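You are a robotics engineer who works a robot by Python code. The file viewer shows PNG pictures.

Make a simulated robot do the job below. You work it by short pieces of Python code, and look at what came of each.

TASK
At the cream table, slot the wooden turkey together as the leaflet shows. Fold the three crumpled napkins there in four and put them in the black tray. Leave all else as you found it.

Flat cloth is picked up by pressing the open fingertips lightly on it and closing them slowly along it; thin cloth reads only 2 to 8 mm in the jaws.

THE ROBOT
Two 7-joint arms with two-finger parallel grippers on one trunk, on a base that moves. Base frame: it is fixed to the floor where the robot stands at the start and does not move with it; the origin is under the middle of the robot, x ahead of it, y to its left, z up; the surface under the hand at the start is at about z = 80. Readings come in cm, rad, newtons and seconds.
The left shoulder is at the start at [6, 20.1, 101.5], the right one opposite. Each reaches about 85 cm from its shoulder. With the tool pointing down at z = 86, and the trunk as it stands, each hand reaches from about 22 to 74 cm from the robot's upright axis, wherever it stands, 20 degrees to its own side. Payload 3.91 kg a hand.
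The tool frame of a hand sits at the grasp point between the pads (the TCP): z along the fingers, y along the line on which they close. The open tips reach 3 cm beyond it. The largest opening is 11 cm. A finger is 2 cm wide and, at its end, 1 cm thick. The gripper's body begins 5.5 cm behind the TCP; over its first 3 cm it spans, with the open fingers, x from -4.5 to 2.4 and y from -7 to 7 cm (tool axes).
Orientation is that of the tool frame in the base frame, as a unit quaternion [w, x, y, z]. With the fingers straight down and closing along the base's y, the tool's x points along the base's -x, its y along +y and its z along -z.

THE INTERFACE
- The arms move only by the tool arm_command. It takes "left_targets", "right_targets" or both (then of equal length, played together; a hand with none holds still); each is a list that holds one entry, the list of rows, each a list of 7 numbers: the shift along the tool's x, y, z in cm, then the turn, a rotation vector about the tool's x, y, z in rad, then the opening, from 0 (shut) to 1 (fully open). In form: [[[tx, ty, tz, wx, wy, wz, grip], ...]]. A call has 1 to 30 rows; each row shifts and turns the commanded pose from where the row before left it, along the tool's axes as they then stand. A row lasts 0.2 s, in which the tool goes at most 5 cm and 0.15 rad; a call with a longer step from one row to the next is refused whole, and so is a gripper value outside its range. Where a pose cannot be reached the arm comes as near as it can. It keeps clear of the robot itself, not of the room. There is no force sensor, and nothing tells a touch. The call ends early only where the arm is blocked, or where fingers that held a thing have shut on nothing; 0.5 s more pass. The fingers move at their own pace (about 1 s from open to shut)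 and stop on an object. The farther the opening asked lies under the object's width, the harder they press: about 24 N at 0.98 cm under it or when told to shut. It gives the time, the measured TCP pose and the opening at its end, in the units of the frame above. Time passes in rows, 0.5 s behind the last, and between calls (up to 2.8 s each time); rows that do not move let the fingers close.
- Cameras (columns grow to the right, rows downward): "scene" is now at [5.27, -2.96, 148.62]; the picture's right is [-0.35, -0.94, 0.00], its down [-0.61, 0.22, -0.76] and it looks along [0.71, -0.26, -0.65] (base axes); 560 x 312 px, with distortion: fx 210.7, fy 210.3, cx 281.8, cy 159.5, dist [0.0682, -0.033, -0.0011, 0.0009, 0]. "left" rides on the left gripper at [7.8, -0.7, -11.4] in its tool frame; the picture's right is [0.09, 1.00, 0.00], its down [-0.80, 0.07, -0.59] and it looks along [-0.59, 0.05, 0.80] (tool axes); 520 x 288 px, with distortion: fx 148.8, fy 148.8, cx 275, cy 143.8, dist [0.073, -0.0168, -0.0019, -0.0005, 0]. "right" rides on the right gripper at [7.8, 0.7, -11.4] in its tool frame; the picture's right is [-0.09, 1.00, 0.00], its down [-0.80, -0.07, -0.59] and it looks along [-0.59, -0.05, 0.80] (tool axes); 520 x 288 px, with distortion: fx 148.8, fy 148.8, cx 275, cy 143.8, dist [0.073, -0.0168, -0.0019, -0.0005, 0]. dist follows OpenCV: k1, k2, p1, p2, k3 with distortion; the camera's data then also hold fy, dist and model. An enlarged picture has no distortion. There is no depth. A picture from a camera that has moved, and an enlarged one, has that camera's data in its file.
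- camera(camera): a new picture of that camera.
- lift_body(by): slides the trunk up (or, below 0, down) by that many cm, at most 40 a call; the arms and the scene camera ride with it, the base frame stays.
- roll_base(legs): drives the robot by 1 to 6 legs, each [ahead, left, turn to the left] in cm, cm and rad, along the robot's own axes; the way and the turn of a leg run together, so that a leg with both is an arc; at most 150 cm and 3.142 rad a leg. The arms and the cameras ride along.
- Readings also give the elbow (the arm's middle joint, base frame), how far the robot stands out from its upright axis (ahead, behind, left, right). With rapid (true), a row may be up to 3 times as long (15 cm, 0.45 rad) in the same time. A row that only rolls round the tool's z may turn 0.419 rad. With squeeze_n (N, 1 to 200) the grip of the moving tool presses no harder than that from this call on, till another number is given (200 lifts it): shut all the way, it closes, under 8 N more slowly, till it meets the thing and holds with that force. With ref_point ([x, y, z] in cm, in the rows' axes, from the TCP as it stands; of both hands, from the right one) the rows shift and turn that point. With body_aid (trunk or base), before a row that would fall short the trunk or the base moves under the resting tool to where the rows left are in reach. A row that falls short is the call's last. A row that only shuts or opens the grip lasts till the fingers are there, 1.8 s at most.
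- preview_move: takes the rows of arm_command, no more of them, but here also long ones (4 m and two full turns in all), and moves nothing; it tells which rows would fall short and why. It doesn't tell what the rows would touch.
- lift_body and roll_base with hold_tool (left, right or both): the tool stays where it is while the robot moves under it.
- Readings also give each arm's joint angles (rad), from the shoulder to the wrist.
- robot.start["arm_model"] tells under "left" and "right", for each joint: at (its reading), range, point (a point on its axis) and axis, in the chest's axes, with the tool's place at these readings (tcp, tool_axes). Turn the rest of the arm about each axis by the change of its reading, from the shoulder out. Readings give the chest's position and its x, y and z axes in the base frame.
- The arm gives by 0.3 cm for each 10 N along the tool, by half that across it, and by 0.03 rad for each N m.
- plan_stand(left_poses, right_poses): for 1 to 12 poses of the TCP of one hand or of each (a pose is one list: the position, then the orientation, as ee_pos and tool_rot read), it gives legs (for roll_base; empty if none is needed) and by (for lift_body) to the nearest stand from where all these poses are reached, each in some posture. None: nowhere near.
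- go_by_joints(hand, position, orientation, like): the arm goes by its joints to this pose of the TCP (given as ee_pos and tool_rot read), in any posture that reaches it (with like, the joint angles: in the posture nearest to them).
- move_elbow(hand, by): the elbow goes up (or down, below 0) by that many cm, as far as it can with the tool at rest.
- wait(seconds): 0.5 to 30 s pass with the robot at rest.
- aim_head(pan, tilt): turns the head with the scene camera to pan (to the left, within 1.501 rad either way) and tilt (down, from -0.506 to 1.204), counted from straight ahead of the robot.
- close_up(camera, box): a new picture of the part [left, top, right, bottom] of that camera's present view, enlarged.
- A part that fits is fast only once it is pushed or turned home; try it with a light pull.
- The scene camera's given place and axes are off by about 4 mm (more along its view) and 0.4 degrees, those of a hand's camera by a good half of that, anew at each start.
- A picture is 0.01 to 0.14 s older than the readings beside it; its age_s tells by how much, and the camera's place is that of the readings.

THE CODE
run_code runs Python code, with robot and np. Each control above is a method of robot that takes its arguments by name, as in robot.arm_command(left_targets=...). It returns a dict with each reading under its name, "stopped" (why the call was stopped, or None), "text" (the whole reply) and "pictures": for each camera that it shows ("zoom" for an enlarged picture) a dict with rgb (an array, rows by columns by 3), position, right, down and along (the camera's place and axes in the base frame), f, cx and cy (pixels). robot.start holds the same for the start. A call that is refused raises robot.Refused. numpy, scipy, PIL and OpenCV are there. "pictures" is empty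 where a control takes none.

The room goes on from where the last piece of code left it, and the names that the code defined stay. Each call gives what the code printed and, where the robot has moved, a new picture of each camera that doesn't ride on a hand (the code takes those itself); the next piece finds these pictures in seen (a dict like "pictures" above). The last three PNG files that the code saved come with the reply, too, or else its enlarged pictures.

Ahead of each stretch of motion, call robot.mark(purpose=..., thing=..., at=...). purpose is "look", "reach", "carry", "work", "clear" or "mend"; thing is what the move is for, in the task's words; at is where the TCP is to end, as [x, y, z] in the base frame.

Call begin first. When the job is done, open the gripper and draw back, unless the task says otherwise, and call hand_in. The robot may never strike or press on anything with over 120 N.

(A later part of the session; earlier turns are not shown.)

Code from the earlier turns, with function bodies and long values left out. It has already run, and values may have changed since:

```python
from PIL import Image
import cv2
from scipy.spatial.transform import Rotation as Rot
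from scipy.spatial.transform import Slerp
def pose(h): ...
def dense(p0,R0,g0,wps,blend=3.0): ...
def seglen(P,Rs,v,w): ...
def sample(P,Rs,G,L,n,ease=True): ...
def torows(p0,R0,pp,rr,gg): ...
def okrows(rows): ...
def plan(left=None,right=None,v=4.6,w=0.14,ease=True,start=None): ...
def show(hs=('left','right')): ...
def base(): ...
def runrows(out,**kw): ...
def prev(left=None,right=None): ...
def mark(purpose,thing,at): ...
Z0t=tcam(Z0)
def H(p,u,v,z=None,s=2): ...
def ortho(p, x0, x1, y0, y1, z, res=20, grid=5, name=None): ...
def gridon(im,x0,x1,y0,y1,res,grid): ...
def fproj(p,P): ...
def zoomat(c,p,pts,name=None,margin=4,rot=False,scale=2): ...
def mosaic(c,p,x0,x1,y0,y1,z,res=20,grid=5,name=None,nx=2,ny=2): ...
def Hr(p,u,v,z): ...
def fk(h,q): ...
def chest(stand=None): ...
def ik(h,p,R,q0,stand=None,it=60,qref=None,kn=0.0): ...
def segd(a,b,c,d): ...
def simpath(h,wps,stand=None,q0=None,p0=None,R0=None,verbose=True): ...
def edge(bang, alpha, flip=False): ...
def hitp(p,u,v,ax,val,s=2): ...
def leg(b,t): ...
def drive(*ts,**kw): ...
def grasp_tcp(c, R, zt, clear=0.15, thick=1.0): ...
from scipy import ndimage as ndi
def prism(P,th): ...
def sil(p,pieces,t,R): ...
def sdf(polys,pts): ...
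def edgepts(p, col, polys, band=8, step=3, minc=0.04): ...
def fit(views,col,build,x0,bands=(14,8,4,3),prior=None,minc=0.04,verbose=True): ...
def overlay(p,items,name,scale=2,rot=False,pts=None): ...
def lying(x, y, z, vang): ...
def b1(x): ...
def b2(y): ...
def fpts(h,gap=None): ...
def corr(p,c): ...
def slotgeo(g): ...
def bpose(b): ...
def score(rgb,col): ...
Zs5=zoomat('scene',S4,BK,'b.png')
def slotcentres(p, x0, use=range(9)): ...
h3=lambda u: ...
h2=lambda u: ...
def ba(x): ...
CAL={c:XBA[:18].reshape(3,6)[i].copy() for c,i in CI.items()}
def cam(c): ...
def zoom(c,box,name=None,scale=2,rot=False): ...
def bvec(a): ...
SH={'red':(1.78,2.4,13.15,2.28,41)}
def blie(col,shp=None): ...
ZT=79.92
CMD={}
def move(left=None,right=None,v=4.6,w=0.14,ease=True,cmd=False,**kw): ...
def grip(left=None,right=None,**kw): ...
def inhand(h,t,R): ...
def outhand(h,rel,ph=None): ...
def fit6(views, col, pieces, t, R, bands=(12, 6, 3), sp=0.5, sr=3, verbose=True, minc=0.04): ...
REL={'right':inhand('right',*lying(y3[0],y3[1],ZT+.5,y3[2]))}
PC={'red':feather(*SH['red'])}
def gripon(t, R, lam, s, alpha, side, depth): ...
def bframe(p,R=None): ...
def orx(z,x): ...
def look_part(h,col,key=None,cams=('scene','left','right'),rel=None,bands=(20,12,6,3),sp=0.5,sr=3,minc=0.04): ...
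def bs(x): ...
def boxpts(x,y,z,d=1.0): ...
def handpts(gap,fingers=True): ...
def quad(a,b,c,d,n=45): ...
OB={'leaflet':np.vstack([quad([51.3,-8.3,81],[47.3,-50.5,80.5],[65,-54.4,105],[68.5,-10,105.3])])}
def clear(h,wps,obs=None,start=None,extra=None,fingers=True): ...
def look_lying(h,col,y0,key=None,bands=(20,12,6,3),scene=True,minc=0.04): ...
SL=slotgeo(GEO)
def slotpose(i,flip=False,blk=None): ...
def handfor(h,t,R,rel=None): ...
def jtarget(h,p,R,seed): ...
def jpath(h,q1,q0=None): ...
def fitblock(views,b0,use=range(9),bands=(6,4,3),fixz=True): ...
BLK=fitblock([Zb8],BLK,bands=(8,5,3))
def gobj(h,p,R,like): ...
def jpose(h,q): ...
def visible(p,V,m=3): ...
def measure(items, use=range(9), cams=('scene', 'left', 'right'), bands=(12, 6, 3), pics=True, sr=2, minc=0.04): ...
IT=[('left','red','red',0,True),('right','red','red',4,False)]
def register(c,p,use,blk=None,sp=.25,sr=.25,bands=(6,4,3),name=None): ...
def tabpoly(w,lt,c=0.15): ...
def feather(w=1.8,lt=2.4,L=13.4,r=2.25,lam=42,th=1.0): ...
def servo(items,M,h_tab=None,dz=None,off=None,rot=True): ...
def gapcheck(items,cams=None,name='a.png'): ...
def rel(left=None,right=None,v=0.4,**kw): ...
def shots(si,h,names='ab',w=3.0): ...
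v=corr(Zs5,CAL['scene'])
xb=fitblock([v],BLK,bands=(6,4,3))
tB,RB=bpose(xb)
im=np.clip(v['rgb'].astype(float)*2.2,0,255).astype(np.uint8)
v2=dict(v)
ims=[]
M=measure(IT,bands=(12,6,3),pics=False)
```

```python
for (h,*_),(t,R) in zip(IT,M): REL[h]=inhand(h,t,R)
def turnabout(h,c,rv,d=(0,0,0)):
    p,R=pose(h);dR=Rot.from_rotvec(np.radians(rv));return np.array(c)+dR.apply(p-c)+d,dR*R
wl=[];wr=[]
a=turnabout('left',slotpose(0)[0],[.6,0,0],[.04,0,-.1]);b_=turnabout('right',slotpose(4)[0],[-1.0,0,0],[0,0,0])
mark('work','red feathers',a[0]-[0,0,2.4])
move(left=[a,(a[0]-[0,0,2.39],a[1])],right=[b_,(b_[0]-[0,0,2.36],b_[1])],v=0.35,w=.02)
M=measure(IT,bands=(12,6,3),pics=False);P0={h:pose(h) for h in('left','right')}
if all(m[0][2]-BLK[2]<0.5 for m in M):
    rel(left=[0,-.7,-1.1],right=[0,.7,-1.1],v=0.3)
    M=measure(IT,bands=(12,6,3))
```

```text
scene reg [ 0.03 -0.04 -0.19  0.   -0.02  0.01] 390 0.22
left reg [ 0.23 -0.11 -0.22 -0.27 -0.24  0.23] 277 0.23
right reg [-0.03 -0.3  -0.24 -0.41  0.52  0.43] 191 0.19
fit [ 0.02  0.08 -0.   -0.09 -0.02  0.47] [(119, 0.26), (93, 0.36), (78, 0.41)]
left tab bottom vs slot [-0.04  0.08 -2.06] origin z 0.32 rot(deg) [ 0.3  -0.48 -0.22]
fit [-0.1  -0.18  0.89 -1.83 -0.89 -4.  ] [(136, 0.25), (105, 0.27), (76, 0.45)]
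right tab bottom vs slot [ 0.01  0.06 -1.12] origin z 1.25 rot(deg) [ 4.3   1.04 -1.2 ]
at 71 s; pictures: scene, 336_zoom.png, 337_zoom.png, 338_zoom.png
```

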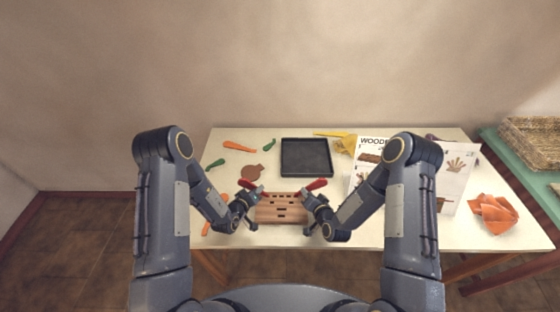

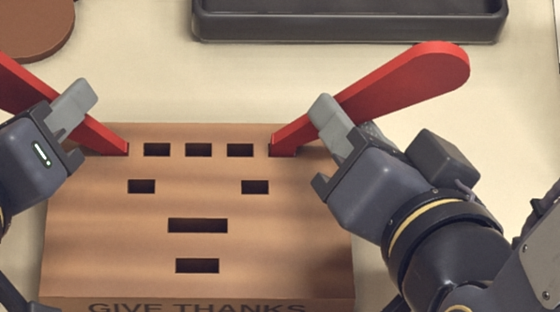

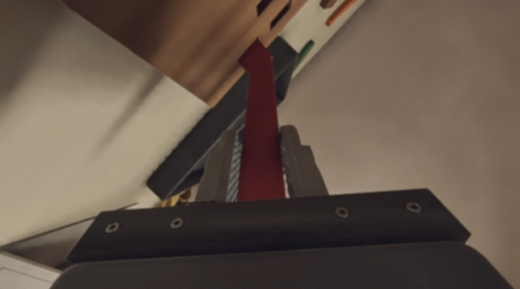

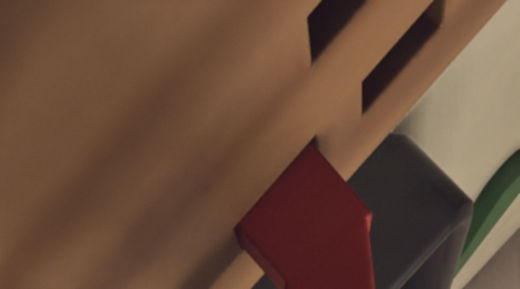

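```python
show()
for h in('left','right'): print(h,'lag',pose(h)[0]-CMD[h][0],np.degrees((pose(h)[1]*CMD[h][1].inv()).as_rotvec()))
M=measure(IT,bands=(20,12,6,3),sr=4)
```

```text
left p [54.1  29.89 88.36] z [ 0.83 -0.36 -0.43] y [-0.02  0.75 -0.66] gap 3.04 q [0.03, 1.136, -0.14, 2.068, 2.775, 1.114, -2.588] elb [ 39.19  44.33 127.6 ]
right p [52.33  8.81 88.91] z [ 0.87  0.31 -0.39] y [0.03 0.75 0.66] gap 2.76 q [0.106, 1.185, 0.021, 2.124, -0.257, -1.239, 0.353] elb [ 39.33  -9.13 125.4 ]
left lag [-0.06  0.02  0.1 ] [-0.15 -0.12  0.02]
right lag [0.05 0.01 0.14] [ 0.29 -0.3   0.05]
scene reg [ 0.03 -0.03 -0.19  0.   -0.02  0.01] 390 0.23
left reg [ 0.22 -0.09 -0.25 -0.25 -0.2   0.24] 281 0.23
right reg [-0.04 -0.31 -0.24 -0.47  0.57  0.41] 192 0.18
fit [ 0.02  0.04 -0.02  0.04 -0.21  0.16] [(119, 0.25), (93, 0.5), (79, 1.0)]
left tab bottom vs slot [-0.04  0.03 -2.08] origin z 0.3 rot(deg) [-0.01 -0.36 -0.41]
fit [-0.11 -0.19  0.9  -1.84 -0.91 -4.  ] [(136, 0.26), (105, 0.45), (77, 0.41)]
right tab bottom vs slot [ 0.01  0.06 -1.12] origin z 1.25 rot(deg) [ 4.3   1.05 -1.22]
at 71 s; pictures: a.png, b.png, c.png
```

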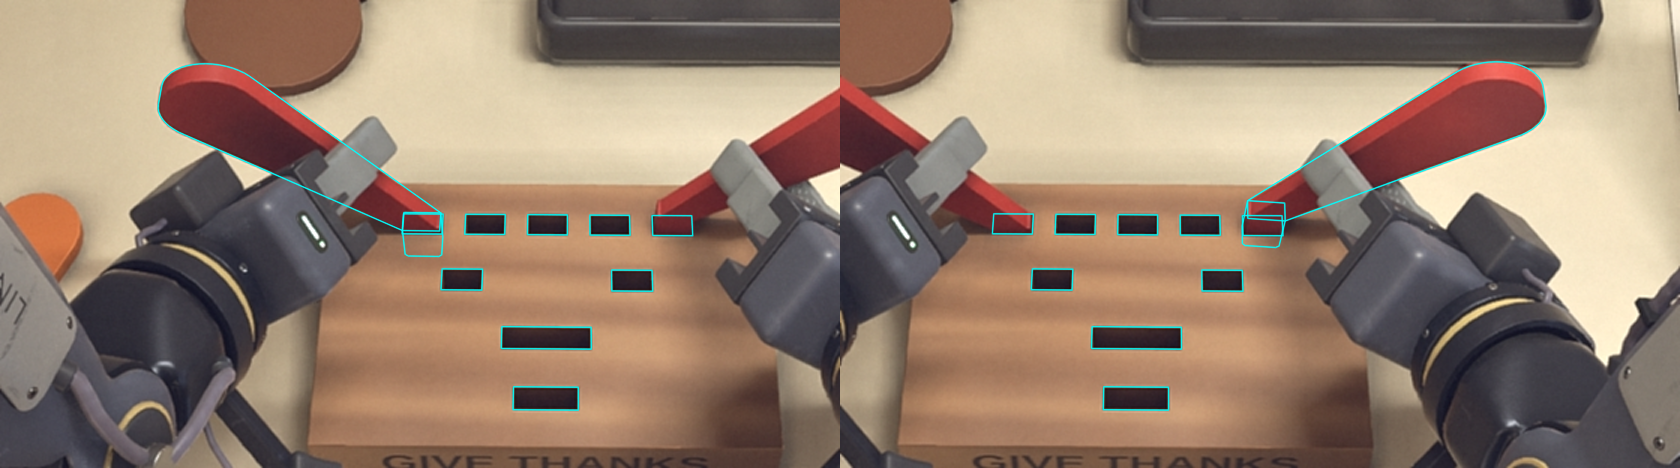

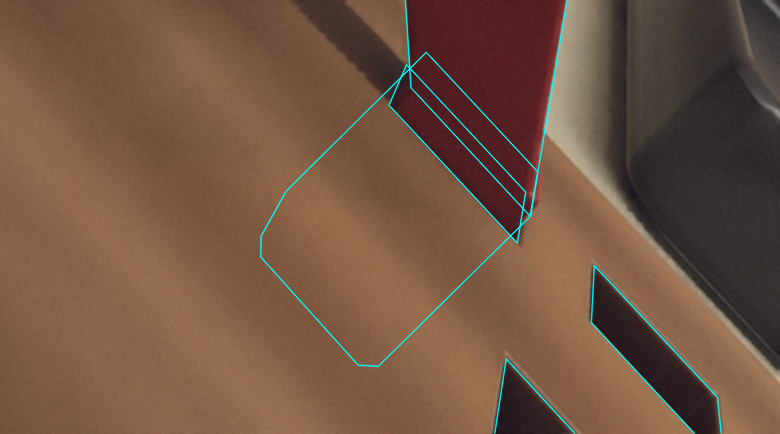

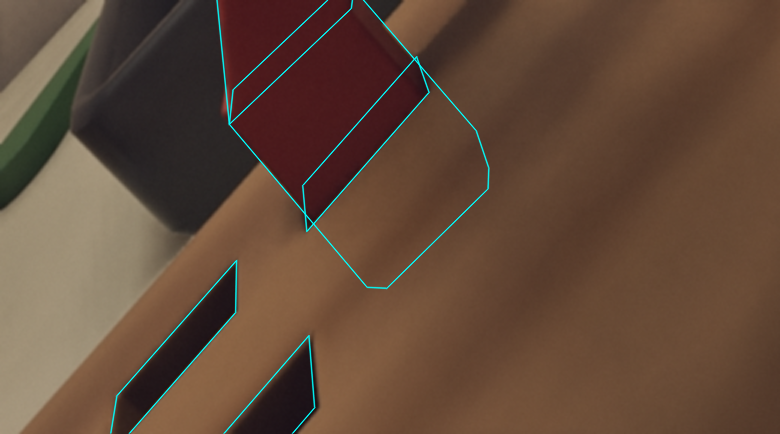

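```python
for (h,*_),(t,R) in zip(IT,M): REL[h]=inhand(h,t,R)
b_=turnabout('right',slotpose(4)[0]-[0,0,.5],[-4.0,-0.7,1.0],[0,0,0.1])
mark('mend','red feather',b_[0]-[0,0,1.1])
move(right=[b_,(b_[0]-[0,0,1.1],b_[1])],v=0.35,w=.03)
M=measure(IT,bands=(12,6,3));show(['right'])
```

```text
scene reg [ 0.02 -0.02 -0.19  0.01 -0.01  0.03] 388 0.22
left reg [ 0.22 -0.11 -0.23 -0.26 -0.23  0.22] 288 0.23
right reg [ 0.09 -0.19 -0.19 -0.05  0.25  0.37] 352 0.25
fit [ 0.01  0.01  0.   -0.13  0.03  0.13] [(119, 0.25), (92, 0.25), (78, 0.75)]
left tab bottom vs slot [-0.02  0.04 -2.08] origin z 0.3 rot(deg) [ 0.12 -0.49 -0.37]
fit [-0.01  0.02  0.01 -0.04 -0.45  0.16] [(127, 0.25), (95, 0.47), (61, 0.15)]
right tab bottom vs slot [-0.07  0.04 -2.11] origin z 0.27 rot(deg) [ 0.07  0.52 -0.68]
right p [52.28  9.24 88.21] z [ 0.87  0.3  -0.4 ] y [0.01 0.8  0.6 ] gap 2.76 q [0.072, 1.208, 0.005, 2.114, -0.216, -1.25, 0.291] elb [ 39.78  -7.87 125.1 ]
at 72 s; pictures: scene, a.png, b.png, c.png
```

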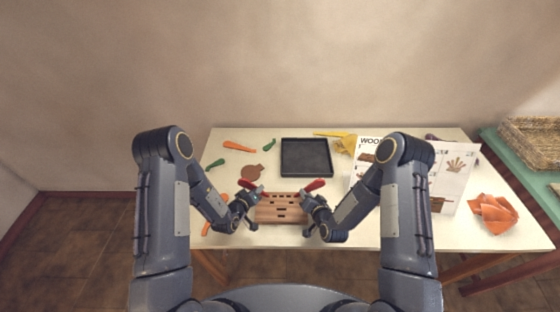

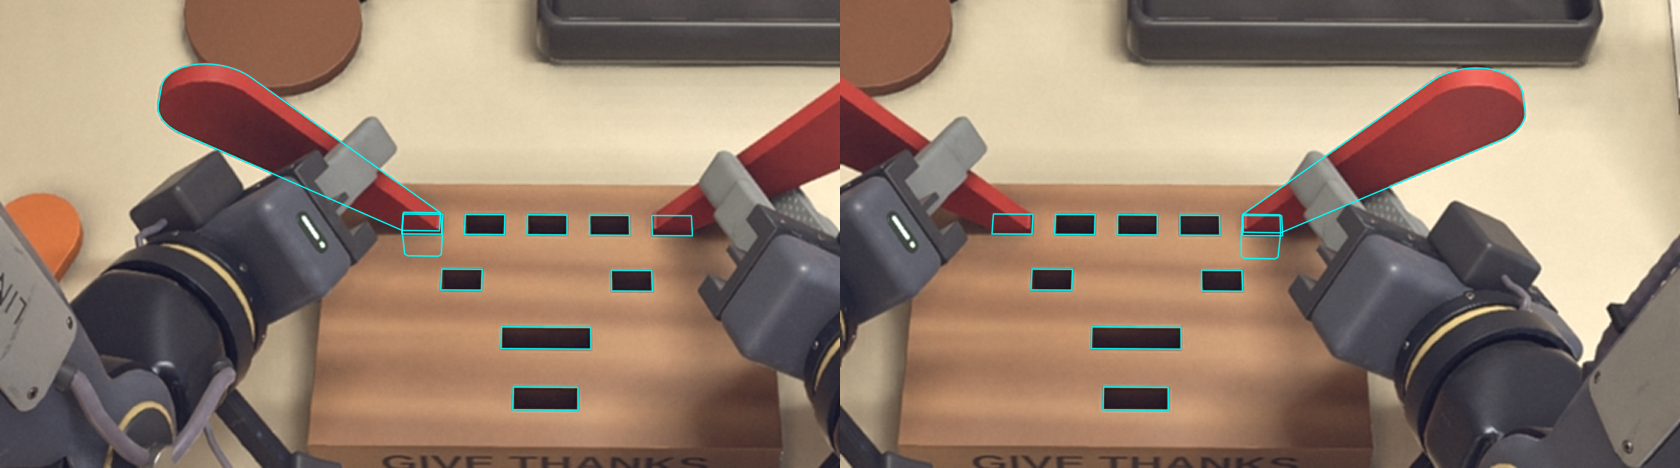

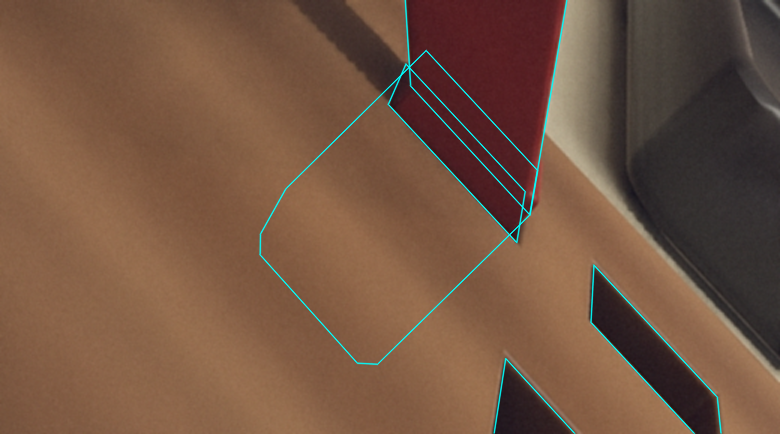

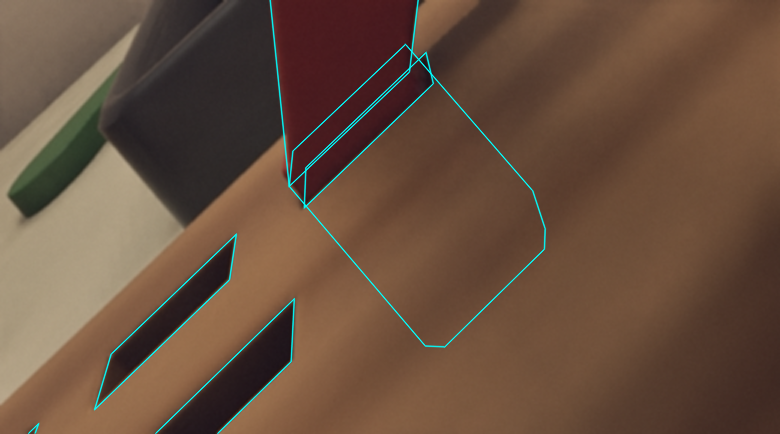

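```python
for (h,*_),(t,R) in zip(IT,M): REL[h]=inhand(h,t,R)
mark('work','red feathers',pose('left')[0]-[0,.5,.8])
P0={h:pose(h) for h in('left','right')}
rel(left=[0,-.55,-.8],right=[0,.55,-.8],v=0.25)
M=measure(IT,bands=(12,6,3))
```

```text
left off by [0.08 0.18 0.27]
right off by [ 0.03 -0.22  0.32]
left moved [ 0.08 -0.37 -0.53] turn [ 0.16 -0.35  0.32] gap 2.9
right moved [ 0.03  0.33 -0.48] turn [ 0.12 -0.72 -0.42] gap 2.66
scene reg [ 0.04 -0.04 -0.24  0.01 -0.02  0.02] 387 0.24
left reg [ 0.26  0.   -0.25 -0.03 -0.32  0.15] 357 0.24
right reg [ 0.08 -0.22 -0.17 -0.08  0.26  0.38] 331 0.25
fit [-0.13  0.31  0.52  0.86 -0.02 -1.05] [(121, 0.25), (89, 0.29), (69, 0.36), (135, 0.03)]
left tab bottom vs slot [-0.04 -0.04 -2.09] origin z 0.29 rot(deg) [-0.76  0.03 -0.09]
fit [-0.12 -0.31  0.44 -0.37  0.61 -0.51] [(126, 0.23), (92, 0.46), (54, 0.19)]
right tab bottom vs slot [-0.05  0.08 -2.11] origin z 0.27 rot(deg) [ 0.7   0.16 -0.49]
at 74 s; pictures: scene, a.png, b.png, c.png
```

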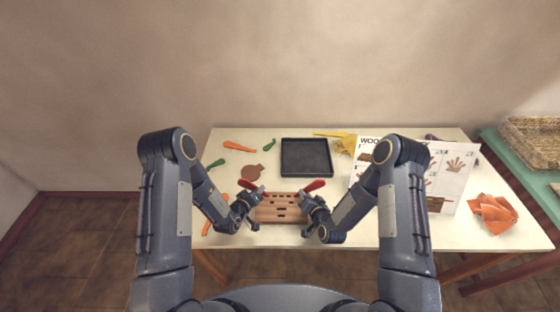

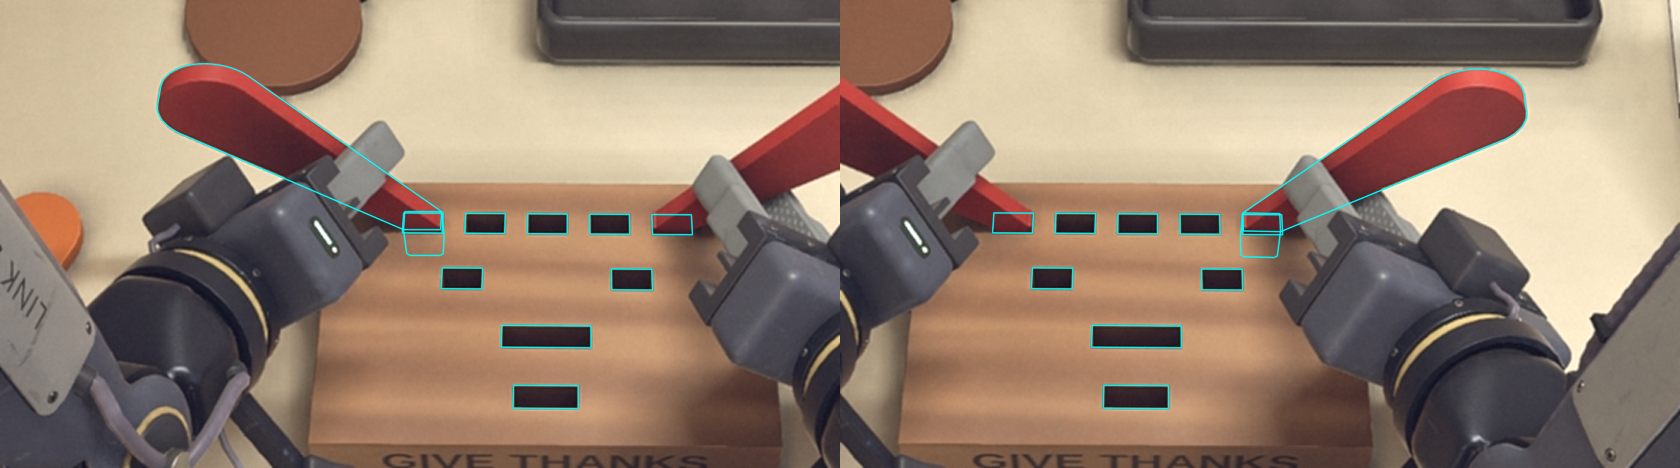

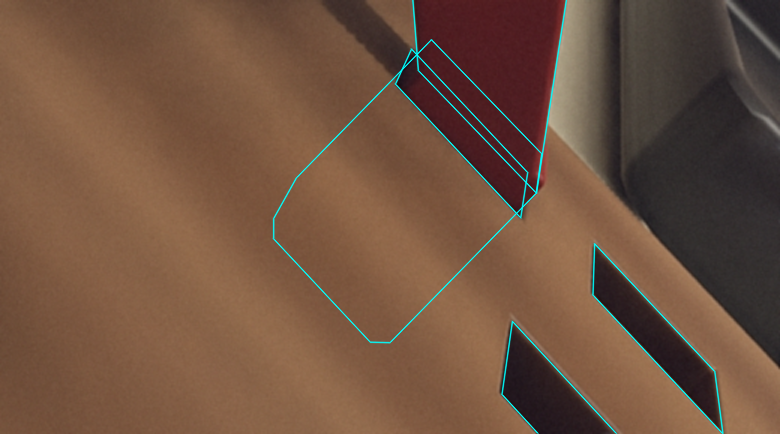

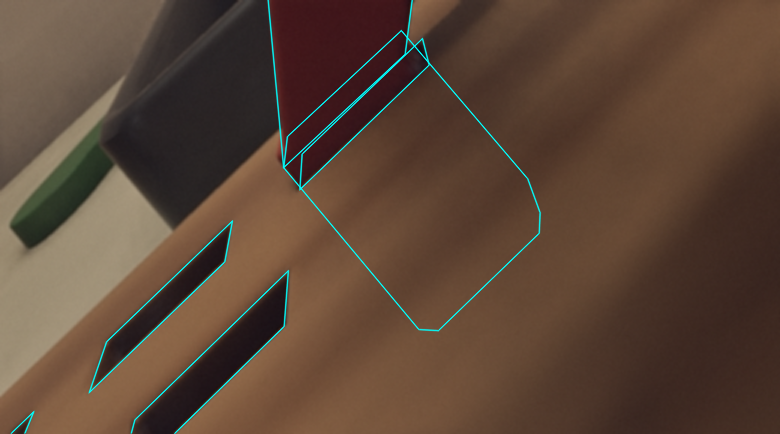

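```python
PARTS={0:M[0],4:M[1]}
mark('clear','red feathers',pose('left')[0]+[0,.2,.4])
rel(left=[0,.17,.33],right=[0,-.2,.38],v=0.3)
grip(left=0.40,right=0.38)
for h,i in(('left',0),('right',4)): REL[h]=inhand(h,*PARTS[i])
M=measure(IT,bands=(12,6,3))
```

```text
left off by [ 0.02 -0.17 -0.31]
right off by [ 0.09  0.18 -0.35]
left moved [ 0.02 -0.    0.02] turn [-0.06  0.38 -0.13] gap 2.9
right moved [ 0.09 -0.02  0.03] turn [-0.08  0.48  0.34] gap 2.66
gaps 4.41 4.17
scene reg [ 0.04 -0.   -0.15  0.02 -0.03  0.01] 396 0.22
left reg [ 0.26 -0.01 -0.25 -0.03 -0.3   0.12] 343 0.25
right reg [ 0.11 -0.2  -0.22 -0.12  0.16  0.35] 330 0.25
fit [ 0.01  0.16  0.06 -0.96 -0.52 -2.75] [(120, 0.23), (86, 0.25), (65, 0.29), (36, 0.12)]
left tab bottom vs slot [ 0.01  0.01 -2.03] origin z 0.35 rot(deg) [-3.52 -0.92 -0.6 ]
fit [-0.06 -0.12  0.05  1.08  1.95 -3.26] [(127, 0.23), (90, 0.26), (67, 0.29)]
right tab bottom vs slot [-0.06  0.1  -2.05] origin z 0.32 rot(deg) [ 3.95 -0.97  1.44]
at 75 s; pictures: scene, a.png, b.png, c.png
```

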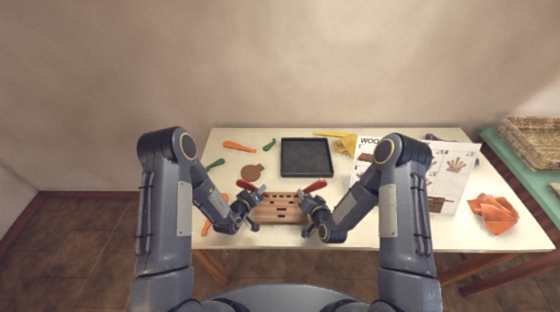

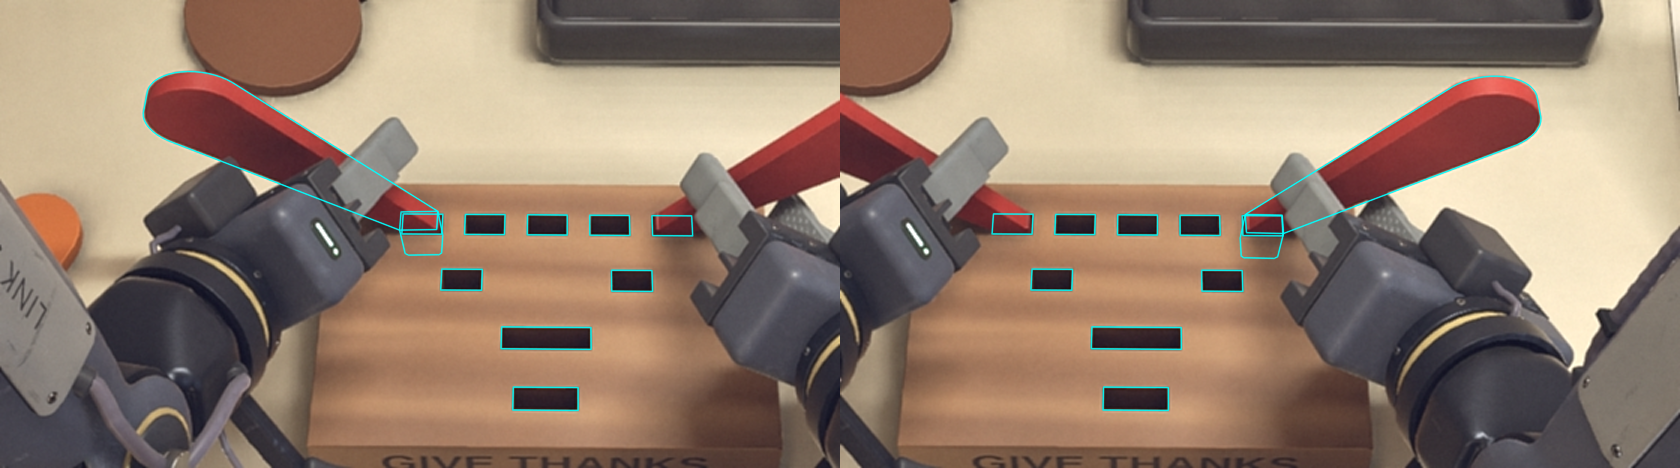

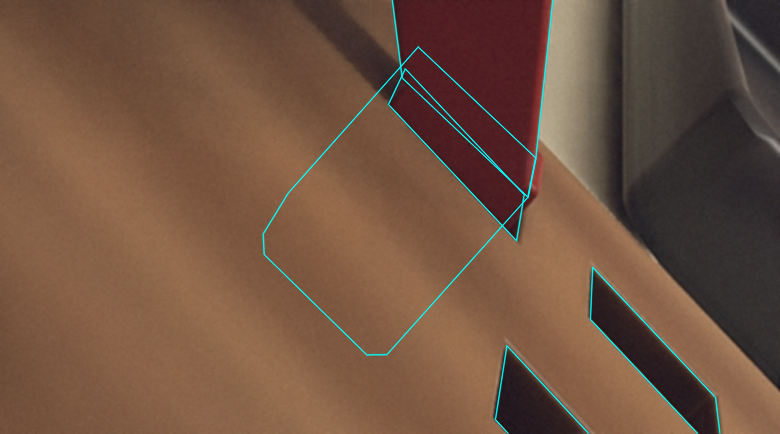

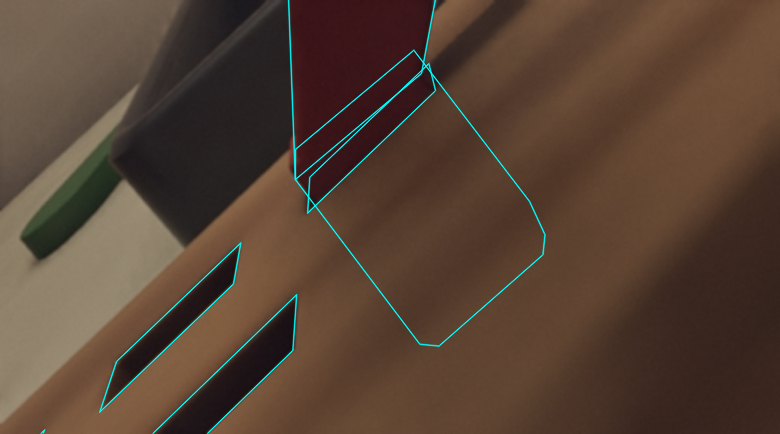

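```python
PARTS={0:M[0],4:M[1]};PKEY={0:'red',4:'red'}
def partpts(key,t,R):
    P=[]
    for V in PC[key]:
        Q=V[:len(V)//2,:2];Q=Q[cv2.convexHull(Q.astype(np.float32),returnPoints=False)[:,0]];Qc=np.vstack([Q,Q[:1]])
        s=np.r_[0,np.cumsum(np.linalg.norm(np.diff(Qc,axis=0),axis=1))];ss=np.arange(0,s[-1],.3)
        E=np.c_[np.interp(ss,s,Qc[:,0]),np.interp(ss,s,Qc[:,1])];c=Q.mean(0)
        P+=[prism(c+(E-c)*f,1.0) for f in(1,.6,.2)]
    return R.apply(np.vstack(P))+t
def updob():
    OB['turkey']=np.vstack([partpts(PKEY[i],*PARTS[i]) for i in PARTS])
    OB['block']=boxpts((43.5,57.4),(9,30.2),(80,83.05),.7)
    OB['tray']=boxpts((68.5,93.5),(-6,19.6),(80,83.3),1.)
updob()
Z0c=corr(Z0t,CAL['scene'])
def bsh(x): return feather(1.78,2.38,x[3],x[4],x[5]),*lying(x[0],x[1],ZT+.5,x[2])
xo1=fit([Z0c],'orange',bsh,[42.2,48.5,1,15,2.25,18],bands=(10,6,3))
xo2=fit([Z0c],'orange',bsh,[84.3,34.6,88,15,2.25,18],bands=(10,6,3))
xg1=fit([Z0c],'green',bsh,[73.8,54.6,-8,6.3,1.8,40],bands=(10,6,3))
xg2=fit([Z0c],'green',bsh,[91,23,180,6.3,1.8,40],bands=(10,6,3))
overlay(Z0c,[sil(Z0c,*bsh(x)) for x in(xo1,xo2,xg1,xg2)],'a.png',3);
```

```text
fit [41.81 49.26  2.32 14.75  2.19 19.72] [(104, 0.12)]
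fit [84.07 35.25 91.35 14.68  2.19 21.67] [(62, 0.04)]
fit [ 73.02  55.04 -10.27   6.6    1.64  44.35] [(47, 0.11)]
fit [ 90.81  23.72 183.24   6.61   1.64  43.99] [(37, 0.13)]
at 75 s; pictures: a.png
```

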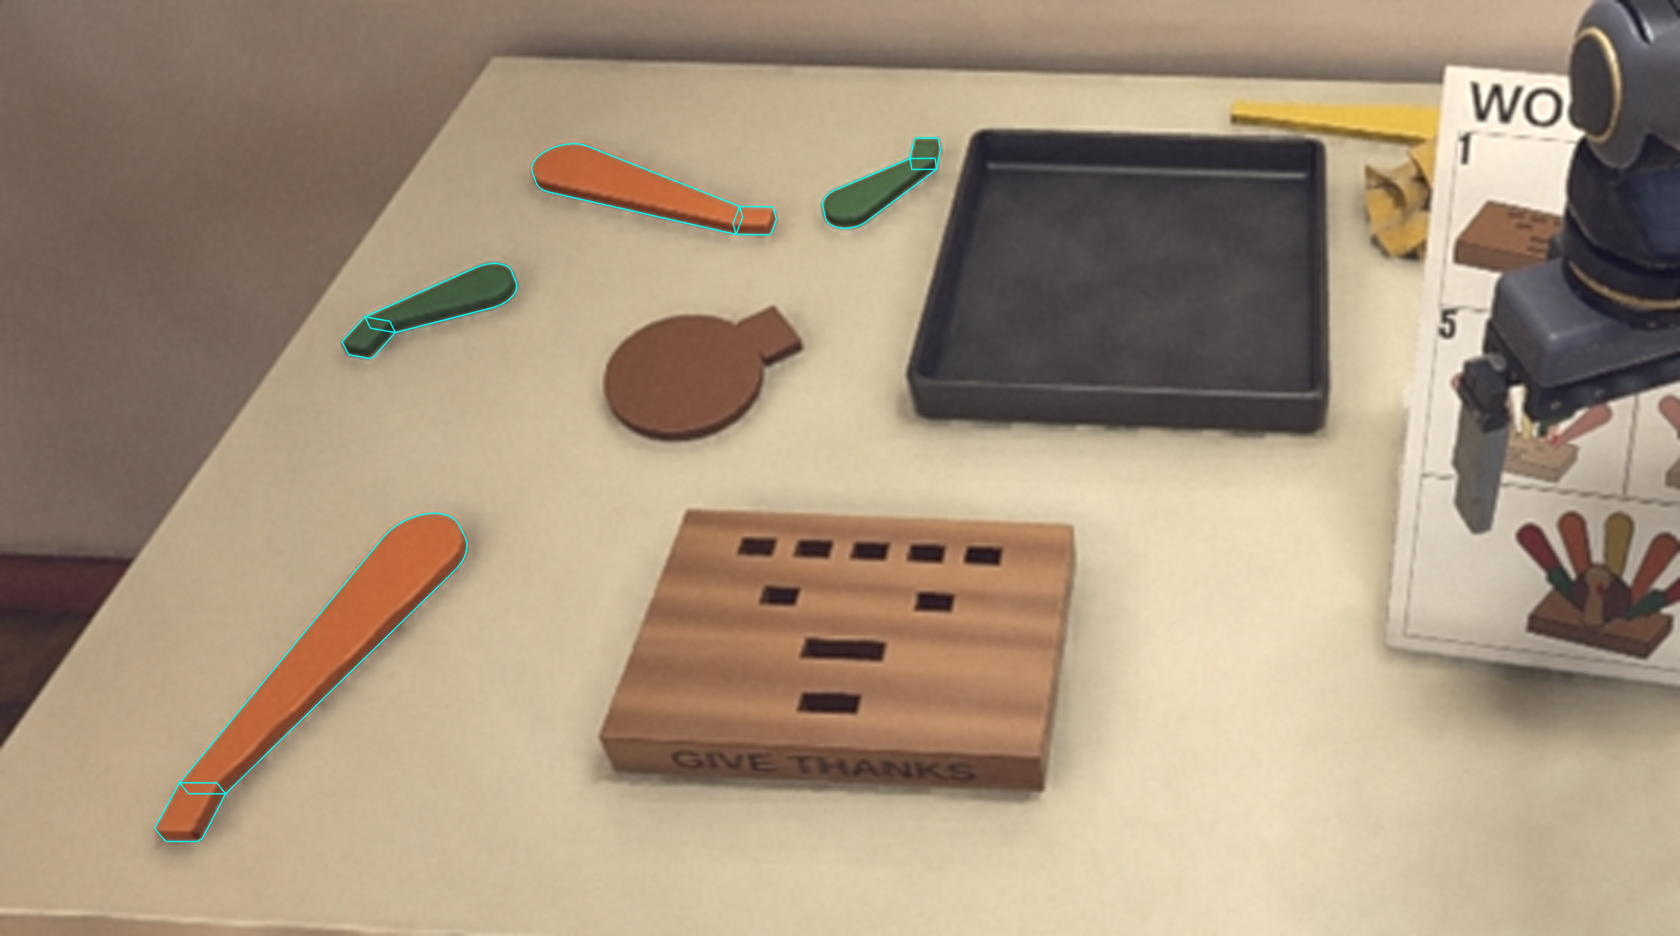

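```python
SH['orange']=(1.78,2.38,14.72,2.2,21);PC['orange']=feather(*SH['orange'])
SH['green']=(1.78,2.38,6.6,1.64,44);PC['green']=feather(*SH['green'])
yo1=np.array([41.8,49.26,3.6]);bang=yo1[2]-21
Ro=edge(bang,28);g=grasp_tcp(yo1[:2]+6.5*bvec(bang),Ro,ZT,clear=0.06);print(g)
p,R=pose('left');z=R.apply([0,0,1]);Rm=Slerp([0,1],Rot.concatenate([R,Ro]))
wl=[(p-5*z,R,0.42),([45,43,97],Rm(0.3),0.5),([46,50,96],Rm(0.8),0.55),(g+[0,1,7],Ro,0.55)]
clear('left',wl+[(g,Ro,0.45)]);simpath('left',wl+[(g,Ro)]);r=prev(left=wl+[(g,Ro)])
p,R=pose('right');z=R.apply([0,0,1]);wr=[(p-5*z,R,0.4),(p-9*z+[0,-6,4],R,0.5)]
clear('right',wr);r=prev(right=wr)
```

```text
[49.26 46.92 83.1 ]
{'leaflet': (np.float64(34.5), array([53.3, 29.8, 88.2]), array([ 1. , -3.2,  3. ])), 'turkey': (np.float64(0.2), array([53.3, 29.8, 88.2]), array([-0.5,  2.2,  1. ])), 'block': (np.float64(1.2), array([53.3, 29.8, 88.2]), array([1. , 3.2, 3. ])), 'tray': (np.float64(15.4), array([53.3, 29.8, 88.2]), array([ 0. , -3.2,  3. ]))}
left [50.  31.2 90. ] err 0.00 q [ 0.05  1.09 -0.17  2.23  2.74  1.22 -2.62] elb [ 39.  45. 129.] wr [33. 39. 99.] leaf 46.4 margin 0.09
left [45. 43. 97.] err 0.00 q [ 0.27  0.45 -0.18  2.23  1.55  0.35 -1.81] elb [ 23.  53. 142.] wr [ 35.  51. 113.] leaf 50.2 margin 0.26
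left [46. 50. 96.] err 0.00 q [-0.29  0.81 -0.82  1.69  0.26  0.96 -0.67] elb [ 32.  40. 139.] wr [ 50.  51. 116.] leaf 59.6 margin 0.50
left [49.3 47.9 90.1] err 0.00 q [-0.28  1.16 -0.8   1.37  0.17  1.18 -0.57] elb [ 39.  35. 130.] wr [ 58.  45. 108.] leaf 55.2 margin 0.83
left [49.3 46.9 83.1] err 0.00 q [-0.22  1.31 -0.75  1.31  0.21  1.08 -0.54] elb [ 41.  35. 125.] wr [ 58.  44. 101.] leaf 53.4 margin 0.75
15 rows: every row is in reach
{'leaflet': (np.float64(11.4), array([51.5,  9.3, 88. ]), array([-2.4, -7. , -5.5])), 'turkey': (np.float64(0.5), array([51.5,  9.3, 88. ]), array([-1. , -2.1,  2.5])), 'block': (np.float64(1.4), array([51.5,  9.3, 88. ]), array([ 1. , -3.1,  3. ])), 'tray': (np.float64(14.1), array([51.5,  9.3, 88. ]), array([-1. , -3.1,  3. ]))}
4 rows: every row is in reach
at 75 s; pictures: scene
```

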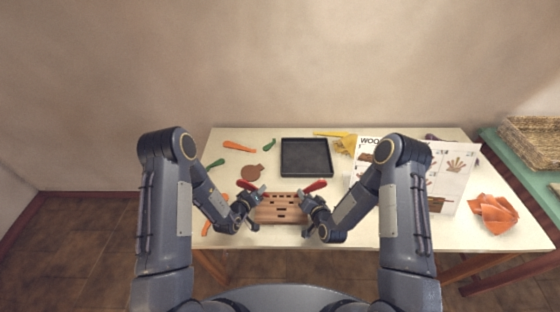

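```python
p,R=pose('left');z=R.apply([0,0,1]);wl=[(p-0.5*z+[0,0,0],R,0.47),(p-5*z,R,0.5)]+wl[1:]
clear('left',wl[2:]+[(g,Ro,0.45)],start=(p-5*z,R))
p,R=pose('right');z=R.apply([0,0,1]);wr=[(p-0.5*z,R,0.44),(p-5*z,R,0.45),(p-7*z+[0,-2,1],R,0.5),(p-8*z+[0,-4,2],R,0.5),(p-9*z+[0,-6,4],R,0.5)]
mark('reach','orange feather',g)
move(left=wl,right=wr,v=4)
show()
y=look_lying('left','orange',yo1)
p=cam('left');x,v=register('left',p,[7,8]);v=corr(zoomat('left',p,bpose(BLK)[1].apply(SL[7])+BLK[:3]),x)
v2=dict(v);v2['rgb']=np.clip(v['rgb']*2.0,0,255).astype(np.uint8)
overlay(v2,[sil(v,[SL[7],SL[7]-[0,0,2.2],SL[8],SL[8]-[0,0,2.2]],*bpose(BLK))],'c.png',3);
```

```text
{'leaflet': (np.float64(37.0), array([49.7, 32. , 90.4]), array([ 1. , -3.2,  3. ])), 'turkey': (np.float64(1.4), array([49.3, 46.9, 83.1]), array([ -2.8,  -6. , -12. ])), 'block': (np.float64(4.2), array([49.7, 32. , 90.4]), array([1. , 3.2, 3. ])), 'tray': (np.float64(20.1), array([49.7, 32. , 90.4]), array([ 0. , -3.2,  3. ]))}
left p [49.29 47.94 90.1 ] z [-0.45  0.14 -0.88] y [ 0.3   0.95 -0.  ] gap 5.92 q [-0.283, 1.162, -0.798, 1.361, 0.168, 1.189, -0.569] elb [ 38.32  35.11 130.1 ]
right p [44.5   0.97 95.25] z [ 0.87  0.3  -0.4 ] y [0.   0.8  0.61] gap 5.46 q [0.211, 0.901, -0.162, 2.47, -0.497, -1.33, 0.351] elb [ 34.08 -13.99 132.4 ]
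fit [41.79 49.13  3.92] [(136, 0.23)]
left reg [ 0.06 -0.   -0.19 -0.03  0.1   0.3 ] 394 0.24
at 79 s; pictures: scene, a.png, b.png, c.png
```

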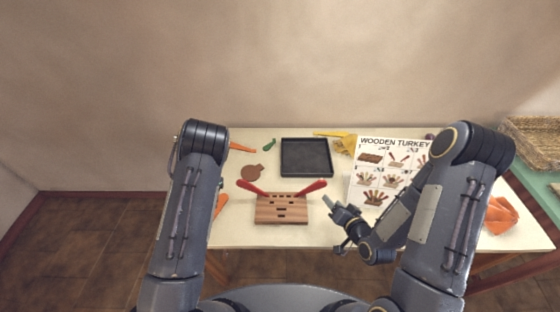

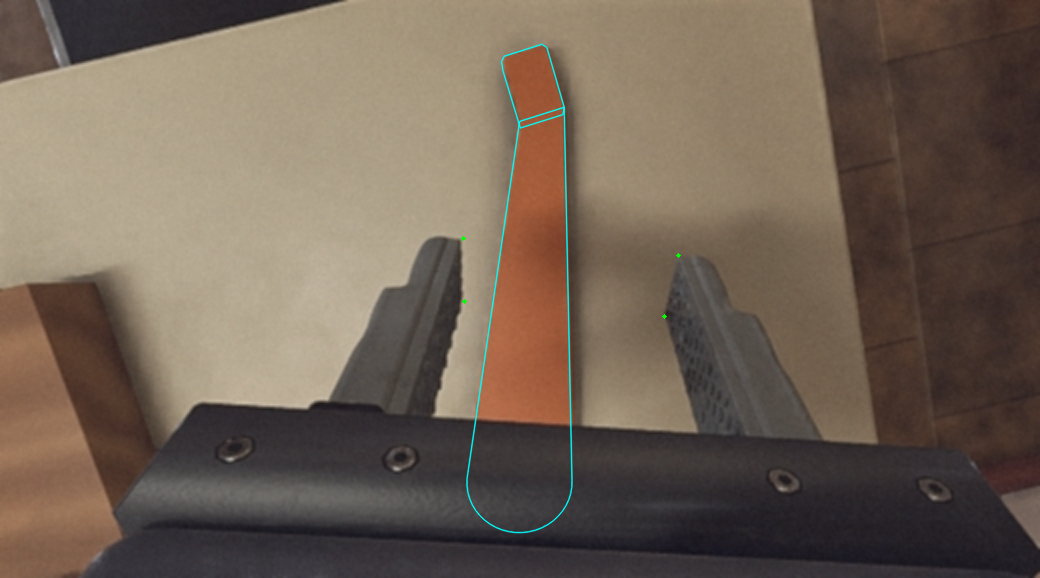

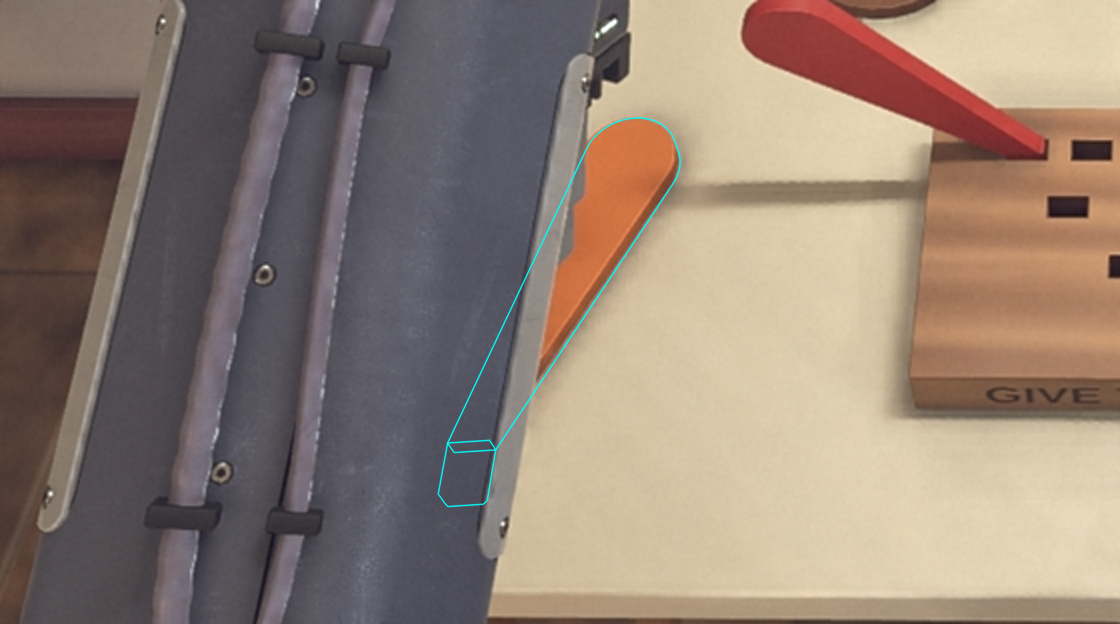

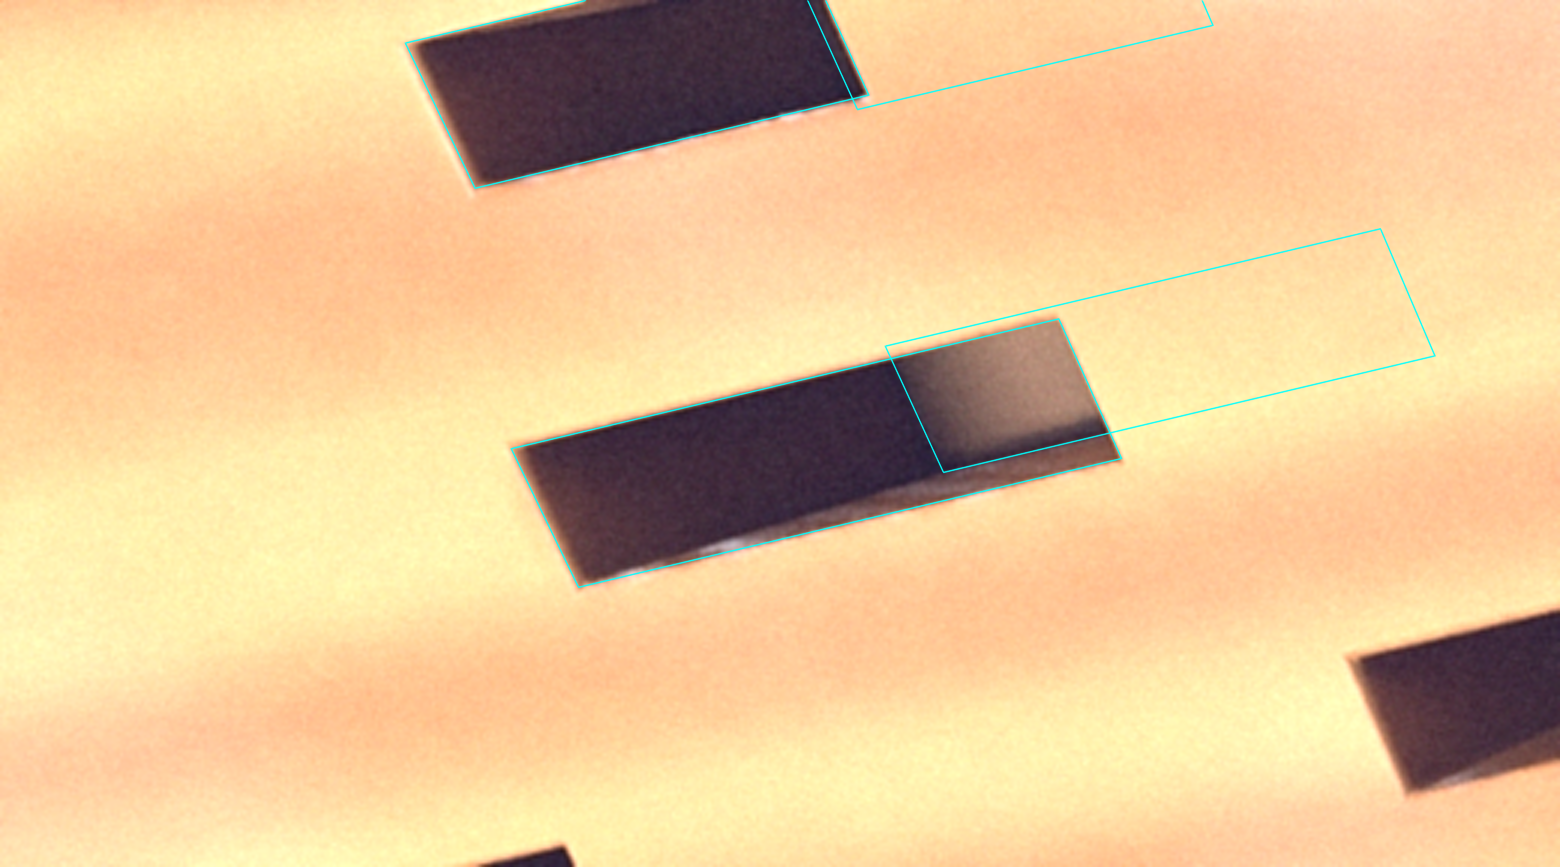

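```python
acc=np.mean([zoomat('left',p if False else cam('left'),bpose(BLK)[1].apply(SL[7])+BLK[:3])['rgb'].astype(float) for _ in range(4)],0)
tB,RB=bpose(BLK);ds=np.arange(1.6,2.8,.025);xs=np.linspace(-.35,.35,15)
prof=[]
for d in ds:
    P=RB.apply(np.c_[xs-6,np.full(15,-2.06),np.full(15,-d)])+tB;uv=fproj(v,P)
    prof.append([ndi.map_coordinates(acc[...,c],[uv[:,1],uv[:,0]],order=1).mean() for c in range(3)])
print(np.c_[ds,prof].round(2)[8:36])
v2['rgb']=np.clip((acc-10)*7,0,255).astype(np.uint8);overlay(v2,[],'c.png',3);
```

```text
[[ 1.8  26.34 18.27 27.79]
 [ 1.82 26.23 18.31 27.69]
 [ 1.85 26.28 18.4  27.8 ]
 [ 1.87 25.96 18.16 27.81]
 [ 1.9  25.86 18.03 27.49]
 [ 1.92 26.08 18.11 27.65]
 [ 1.95 25.92 18.   27.8 ]
 [ 1.97 25.83 18.02 27.92]
 [ 2.   25.3  17.6  27.85]
 [ 2.02 25.   17.52 27.84]
 [ 2.05 25.14 17.96 28.06]
 [ 2.07 24.83 17.87 28.08]
 [ 2.1  24.   17.48 27.8 ]
 [ 2.12 23.07 16.92 27.42]
 [ 2.15 21.52 16.02 26.5 ]
 [ 2.17 21.41 16.29 26.49]
 [ 2.2  23.93 18.62 27.93]
 [ 2.22 29.55 23.53 31.12]
 [ 2.25 33.1  25.75 31.64]
 [ 2.27 35.37 27.   31.78]
 [ 2.3  37.76 28.62 32.66]
 [ 2.32 40.12 30.43 33.6 ]
 [ 2.35 42.54 32.19 34.48]
 [ 2.37 45.02 34.25 35.61]
 [ 2.4  47.29 35.92 36.55]
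 [ 2.42 50.09 38.32 38.19]
 [ 2.45 52.21 39.69 39.15]
 [ 2.47 53.76 41.   39.72]]
at 79 s; pictures: c.png
```

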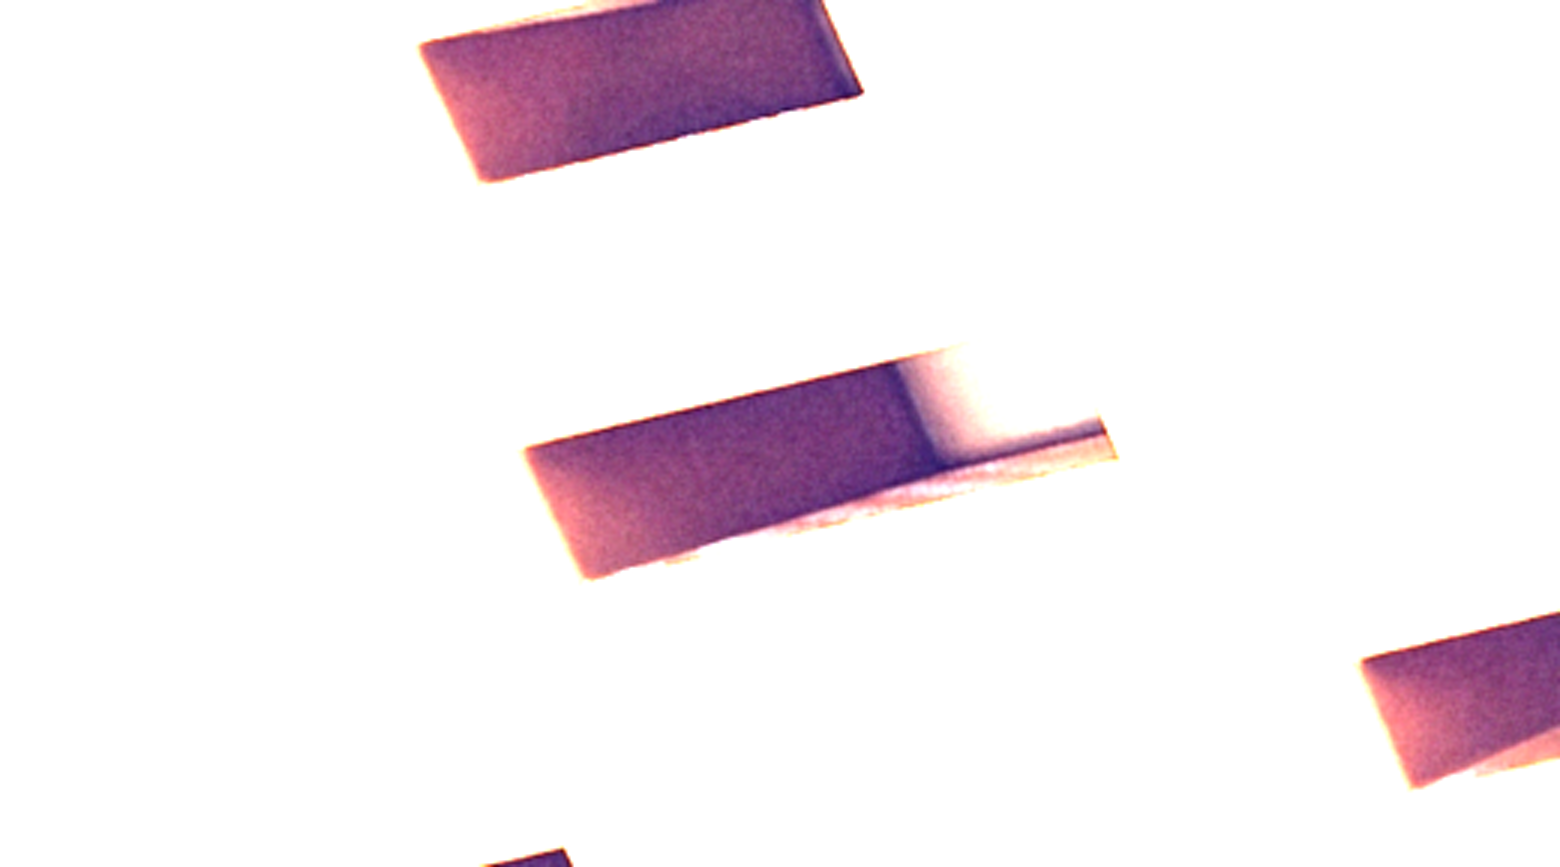

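```python
def pick(h,col,y,s,alpha,flip=False,key=None,lam=None,op=0.45,clear_=0.06,minc=0.04):
    lam=SH[key or col][4] if lam is None else lam
    bang=y[2]-lam;Rg=edge(bang,alpha,flip);g=grasp_tcp(y[:2]+s*bvec(bang),Rg,ZT,clear=clear_)
    mark('reach',NAME[key or col],g)
    move(**{h:[(g+[0,0,2.5],Rg,min(1,op+.05)),(g,Rg,op)]},v=2.5)
    y1=look_lying(h,col,y,key,scene=False,minc=minc);show([h])
    if np.linalg.norm(y1[:2]-y[:2])<0.6 and abs(y1[2]-y[2])<4:
        grip(**{h:0});y1=look_lying(h,col,y1,key,scene=False,minc=minc)
        REL[h]=inhand(h,*lying(y1[0],y1[1],ZT+.5,y1[2]))
    else: print('PART MOVED')
    return y1,g,Rg
NAME={'red':'red feather','orange':'orange feather','yellow':'yellow feather','green':'green feather','body':'turkey body','head':'turkey head'}
y1,g,Ro=pick('left','orange',y,6.3,28)
```

```text
fit [41.85 49.11  3.9 ] [(129, 0.21)]
left p [49.07 46.88 83.13] z [-0.45  0.14 -0.88] y [0.29 0.96 0.  ] gap 5.11 q [-0.23, 1.312, -0.759, 1.314, 0.227, 1.086, -0.539] elb [ 40.27  34.61 125.3 ]
gaps 3.04 5.46
fit [41.77 48.96  4.55] [(131, 0.38)]
at 81 s; pictures: scene, a.png
```

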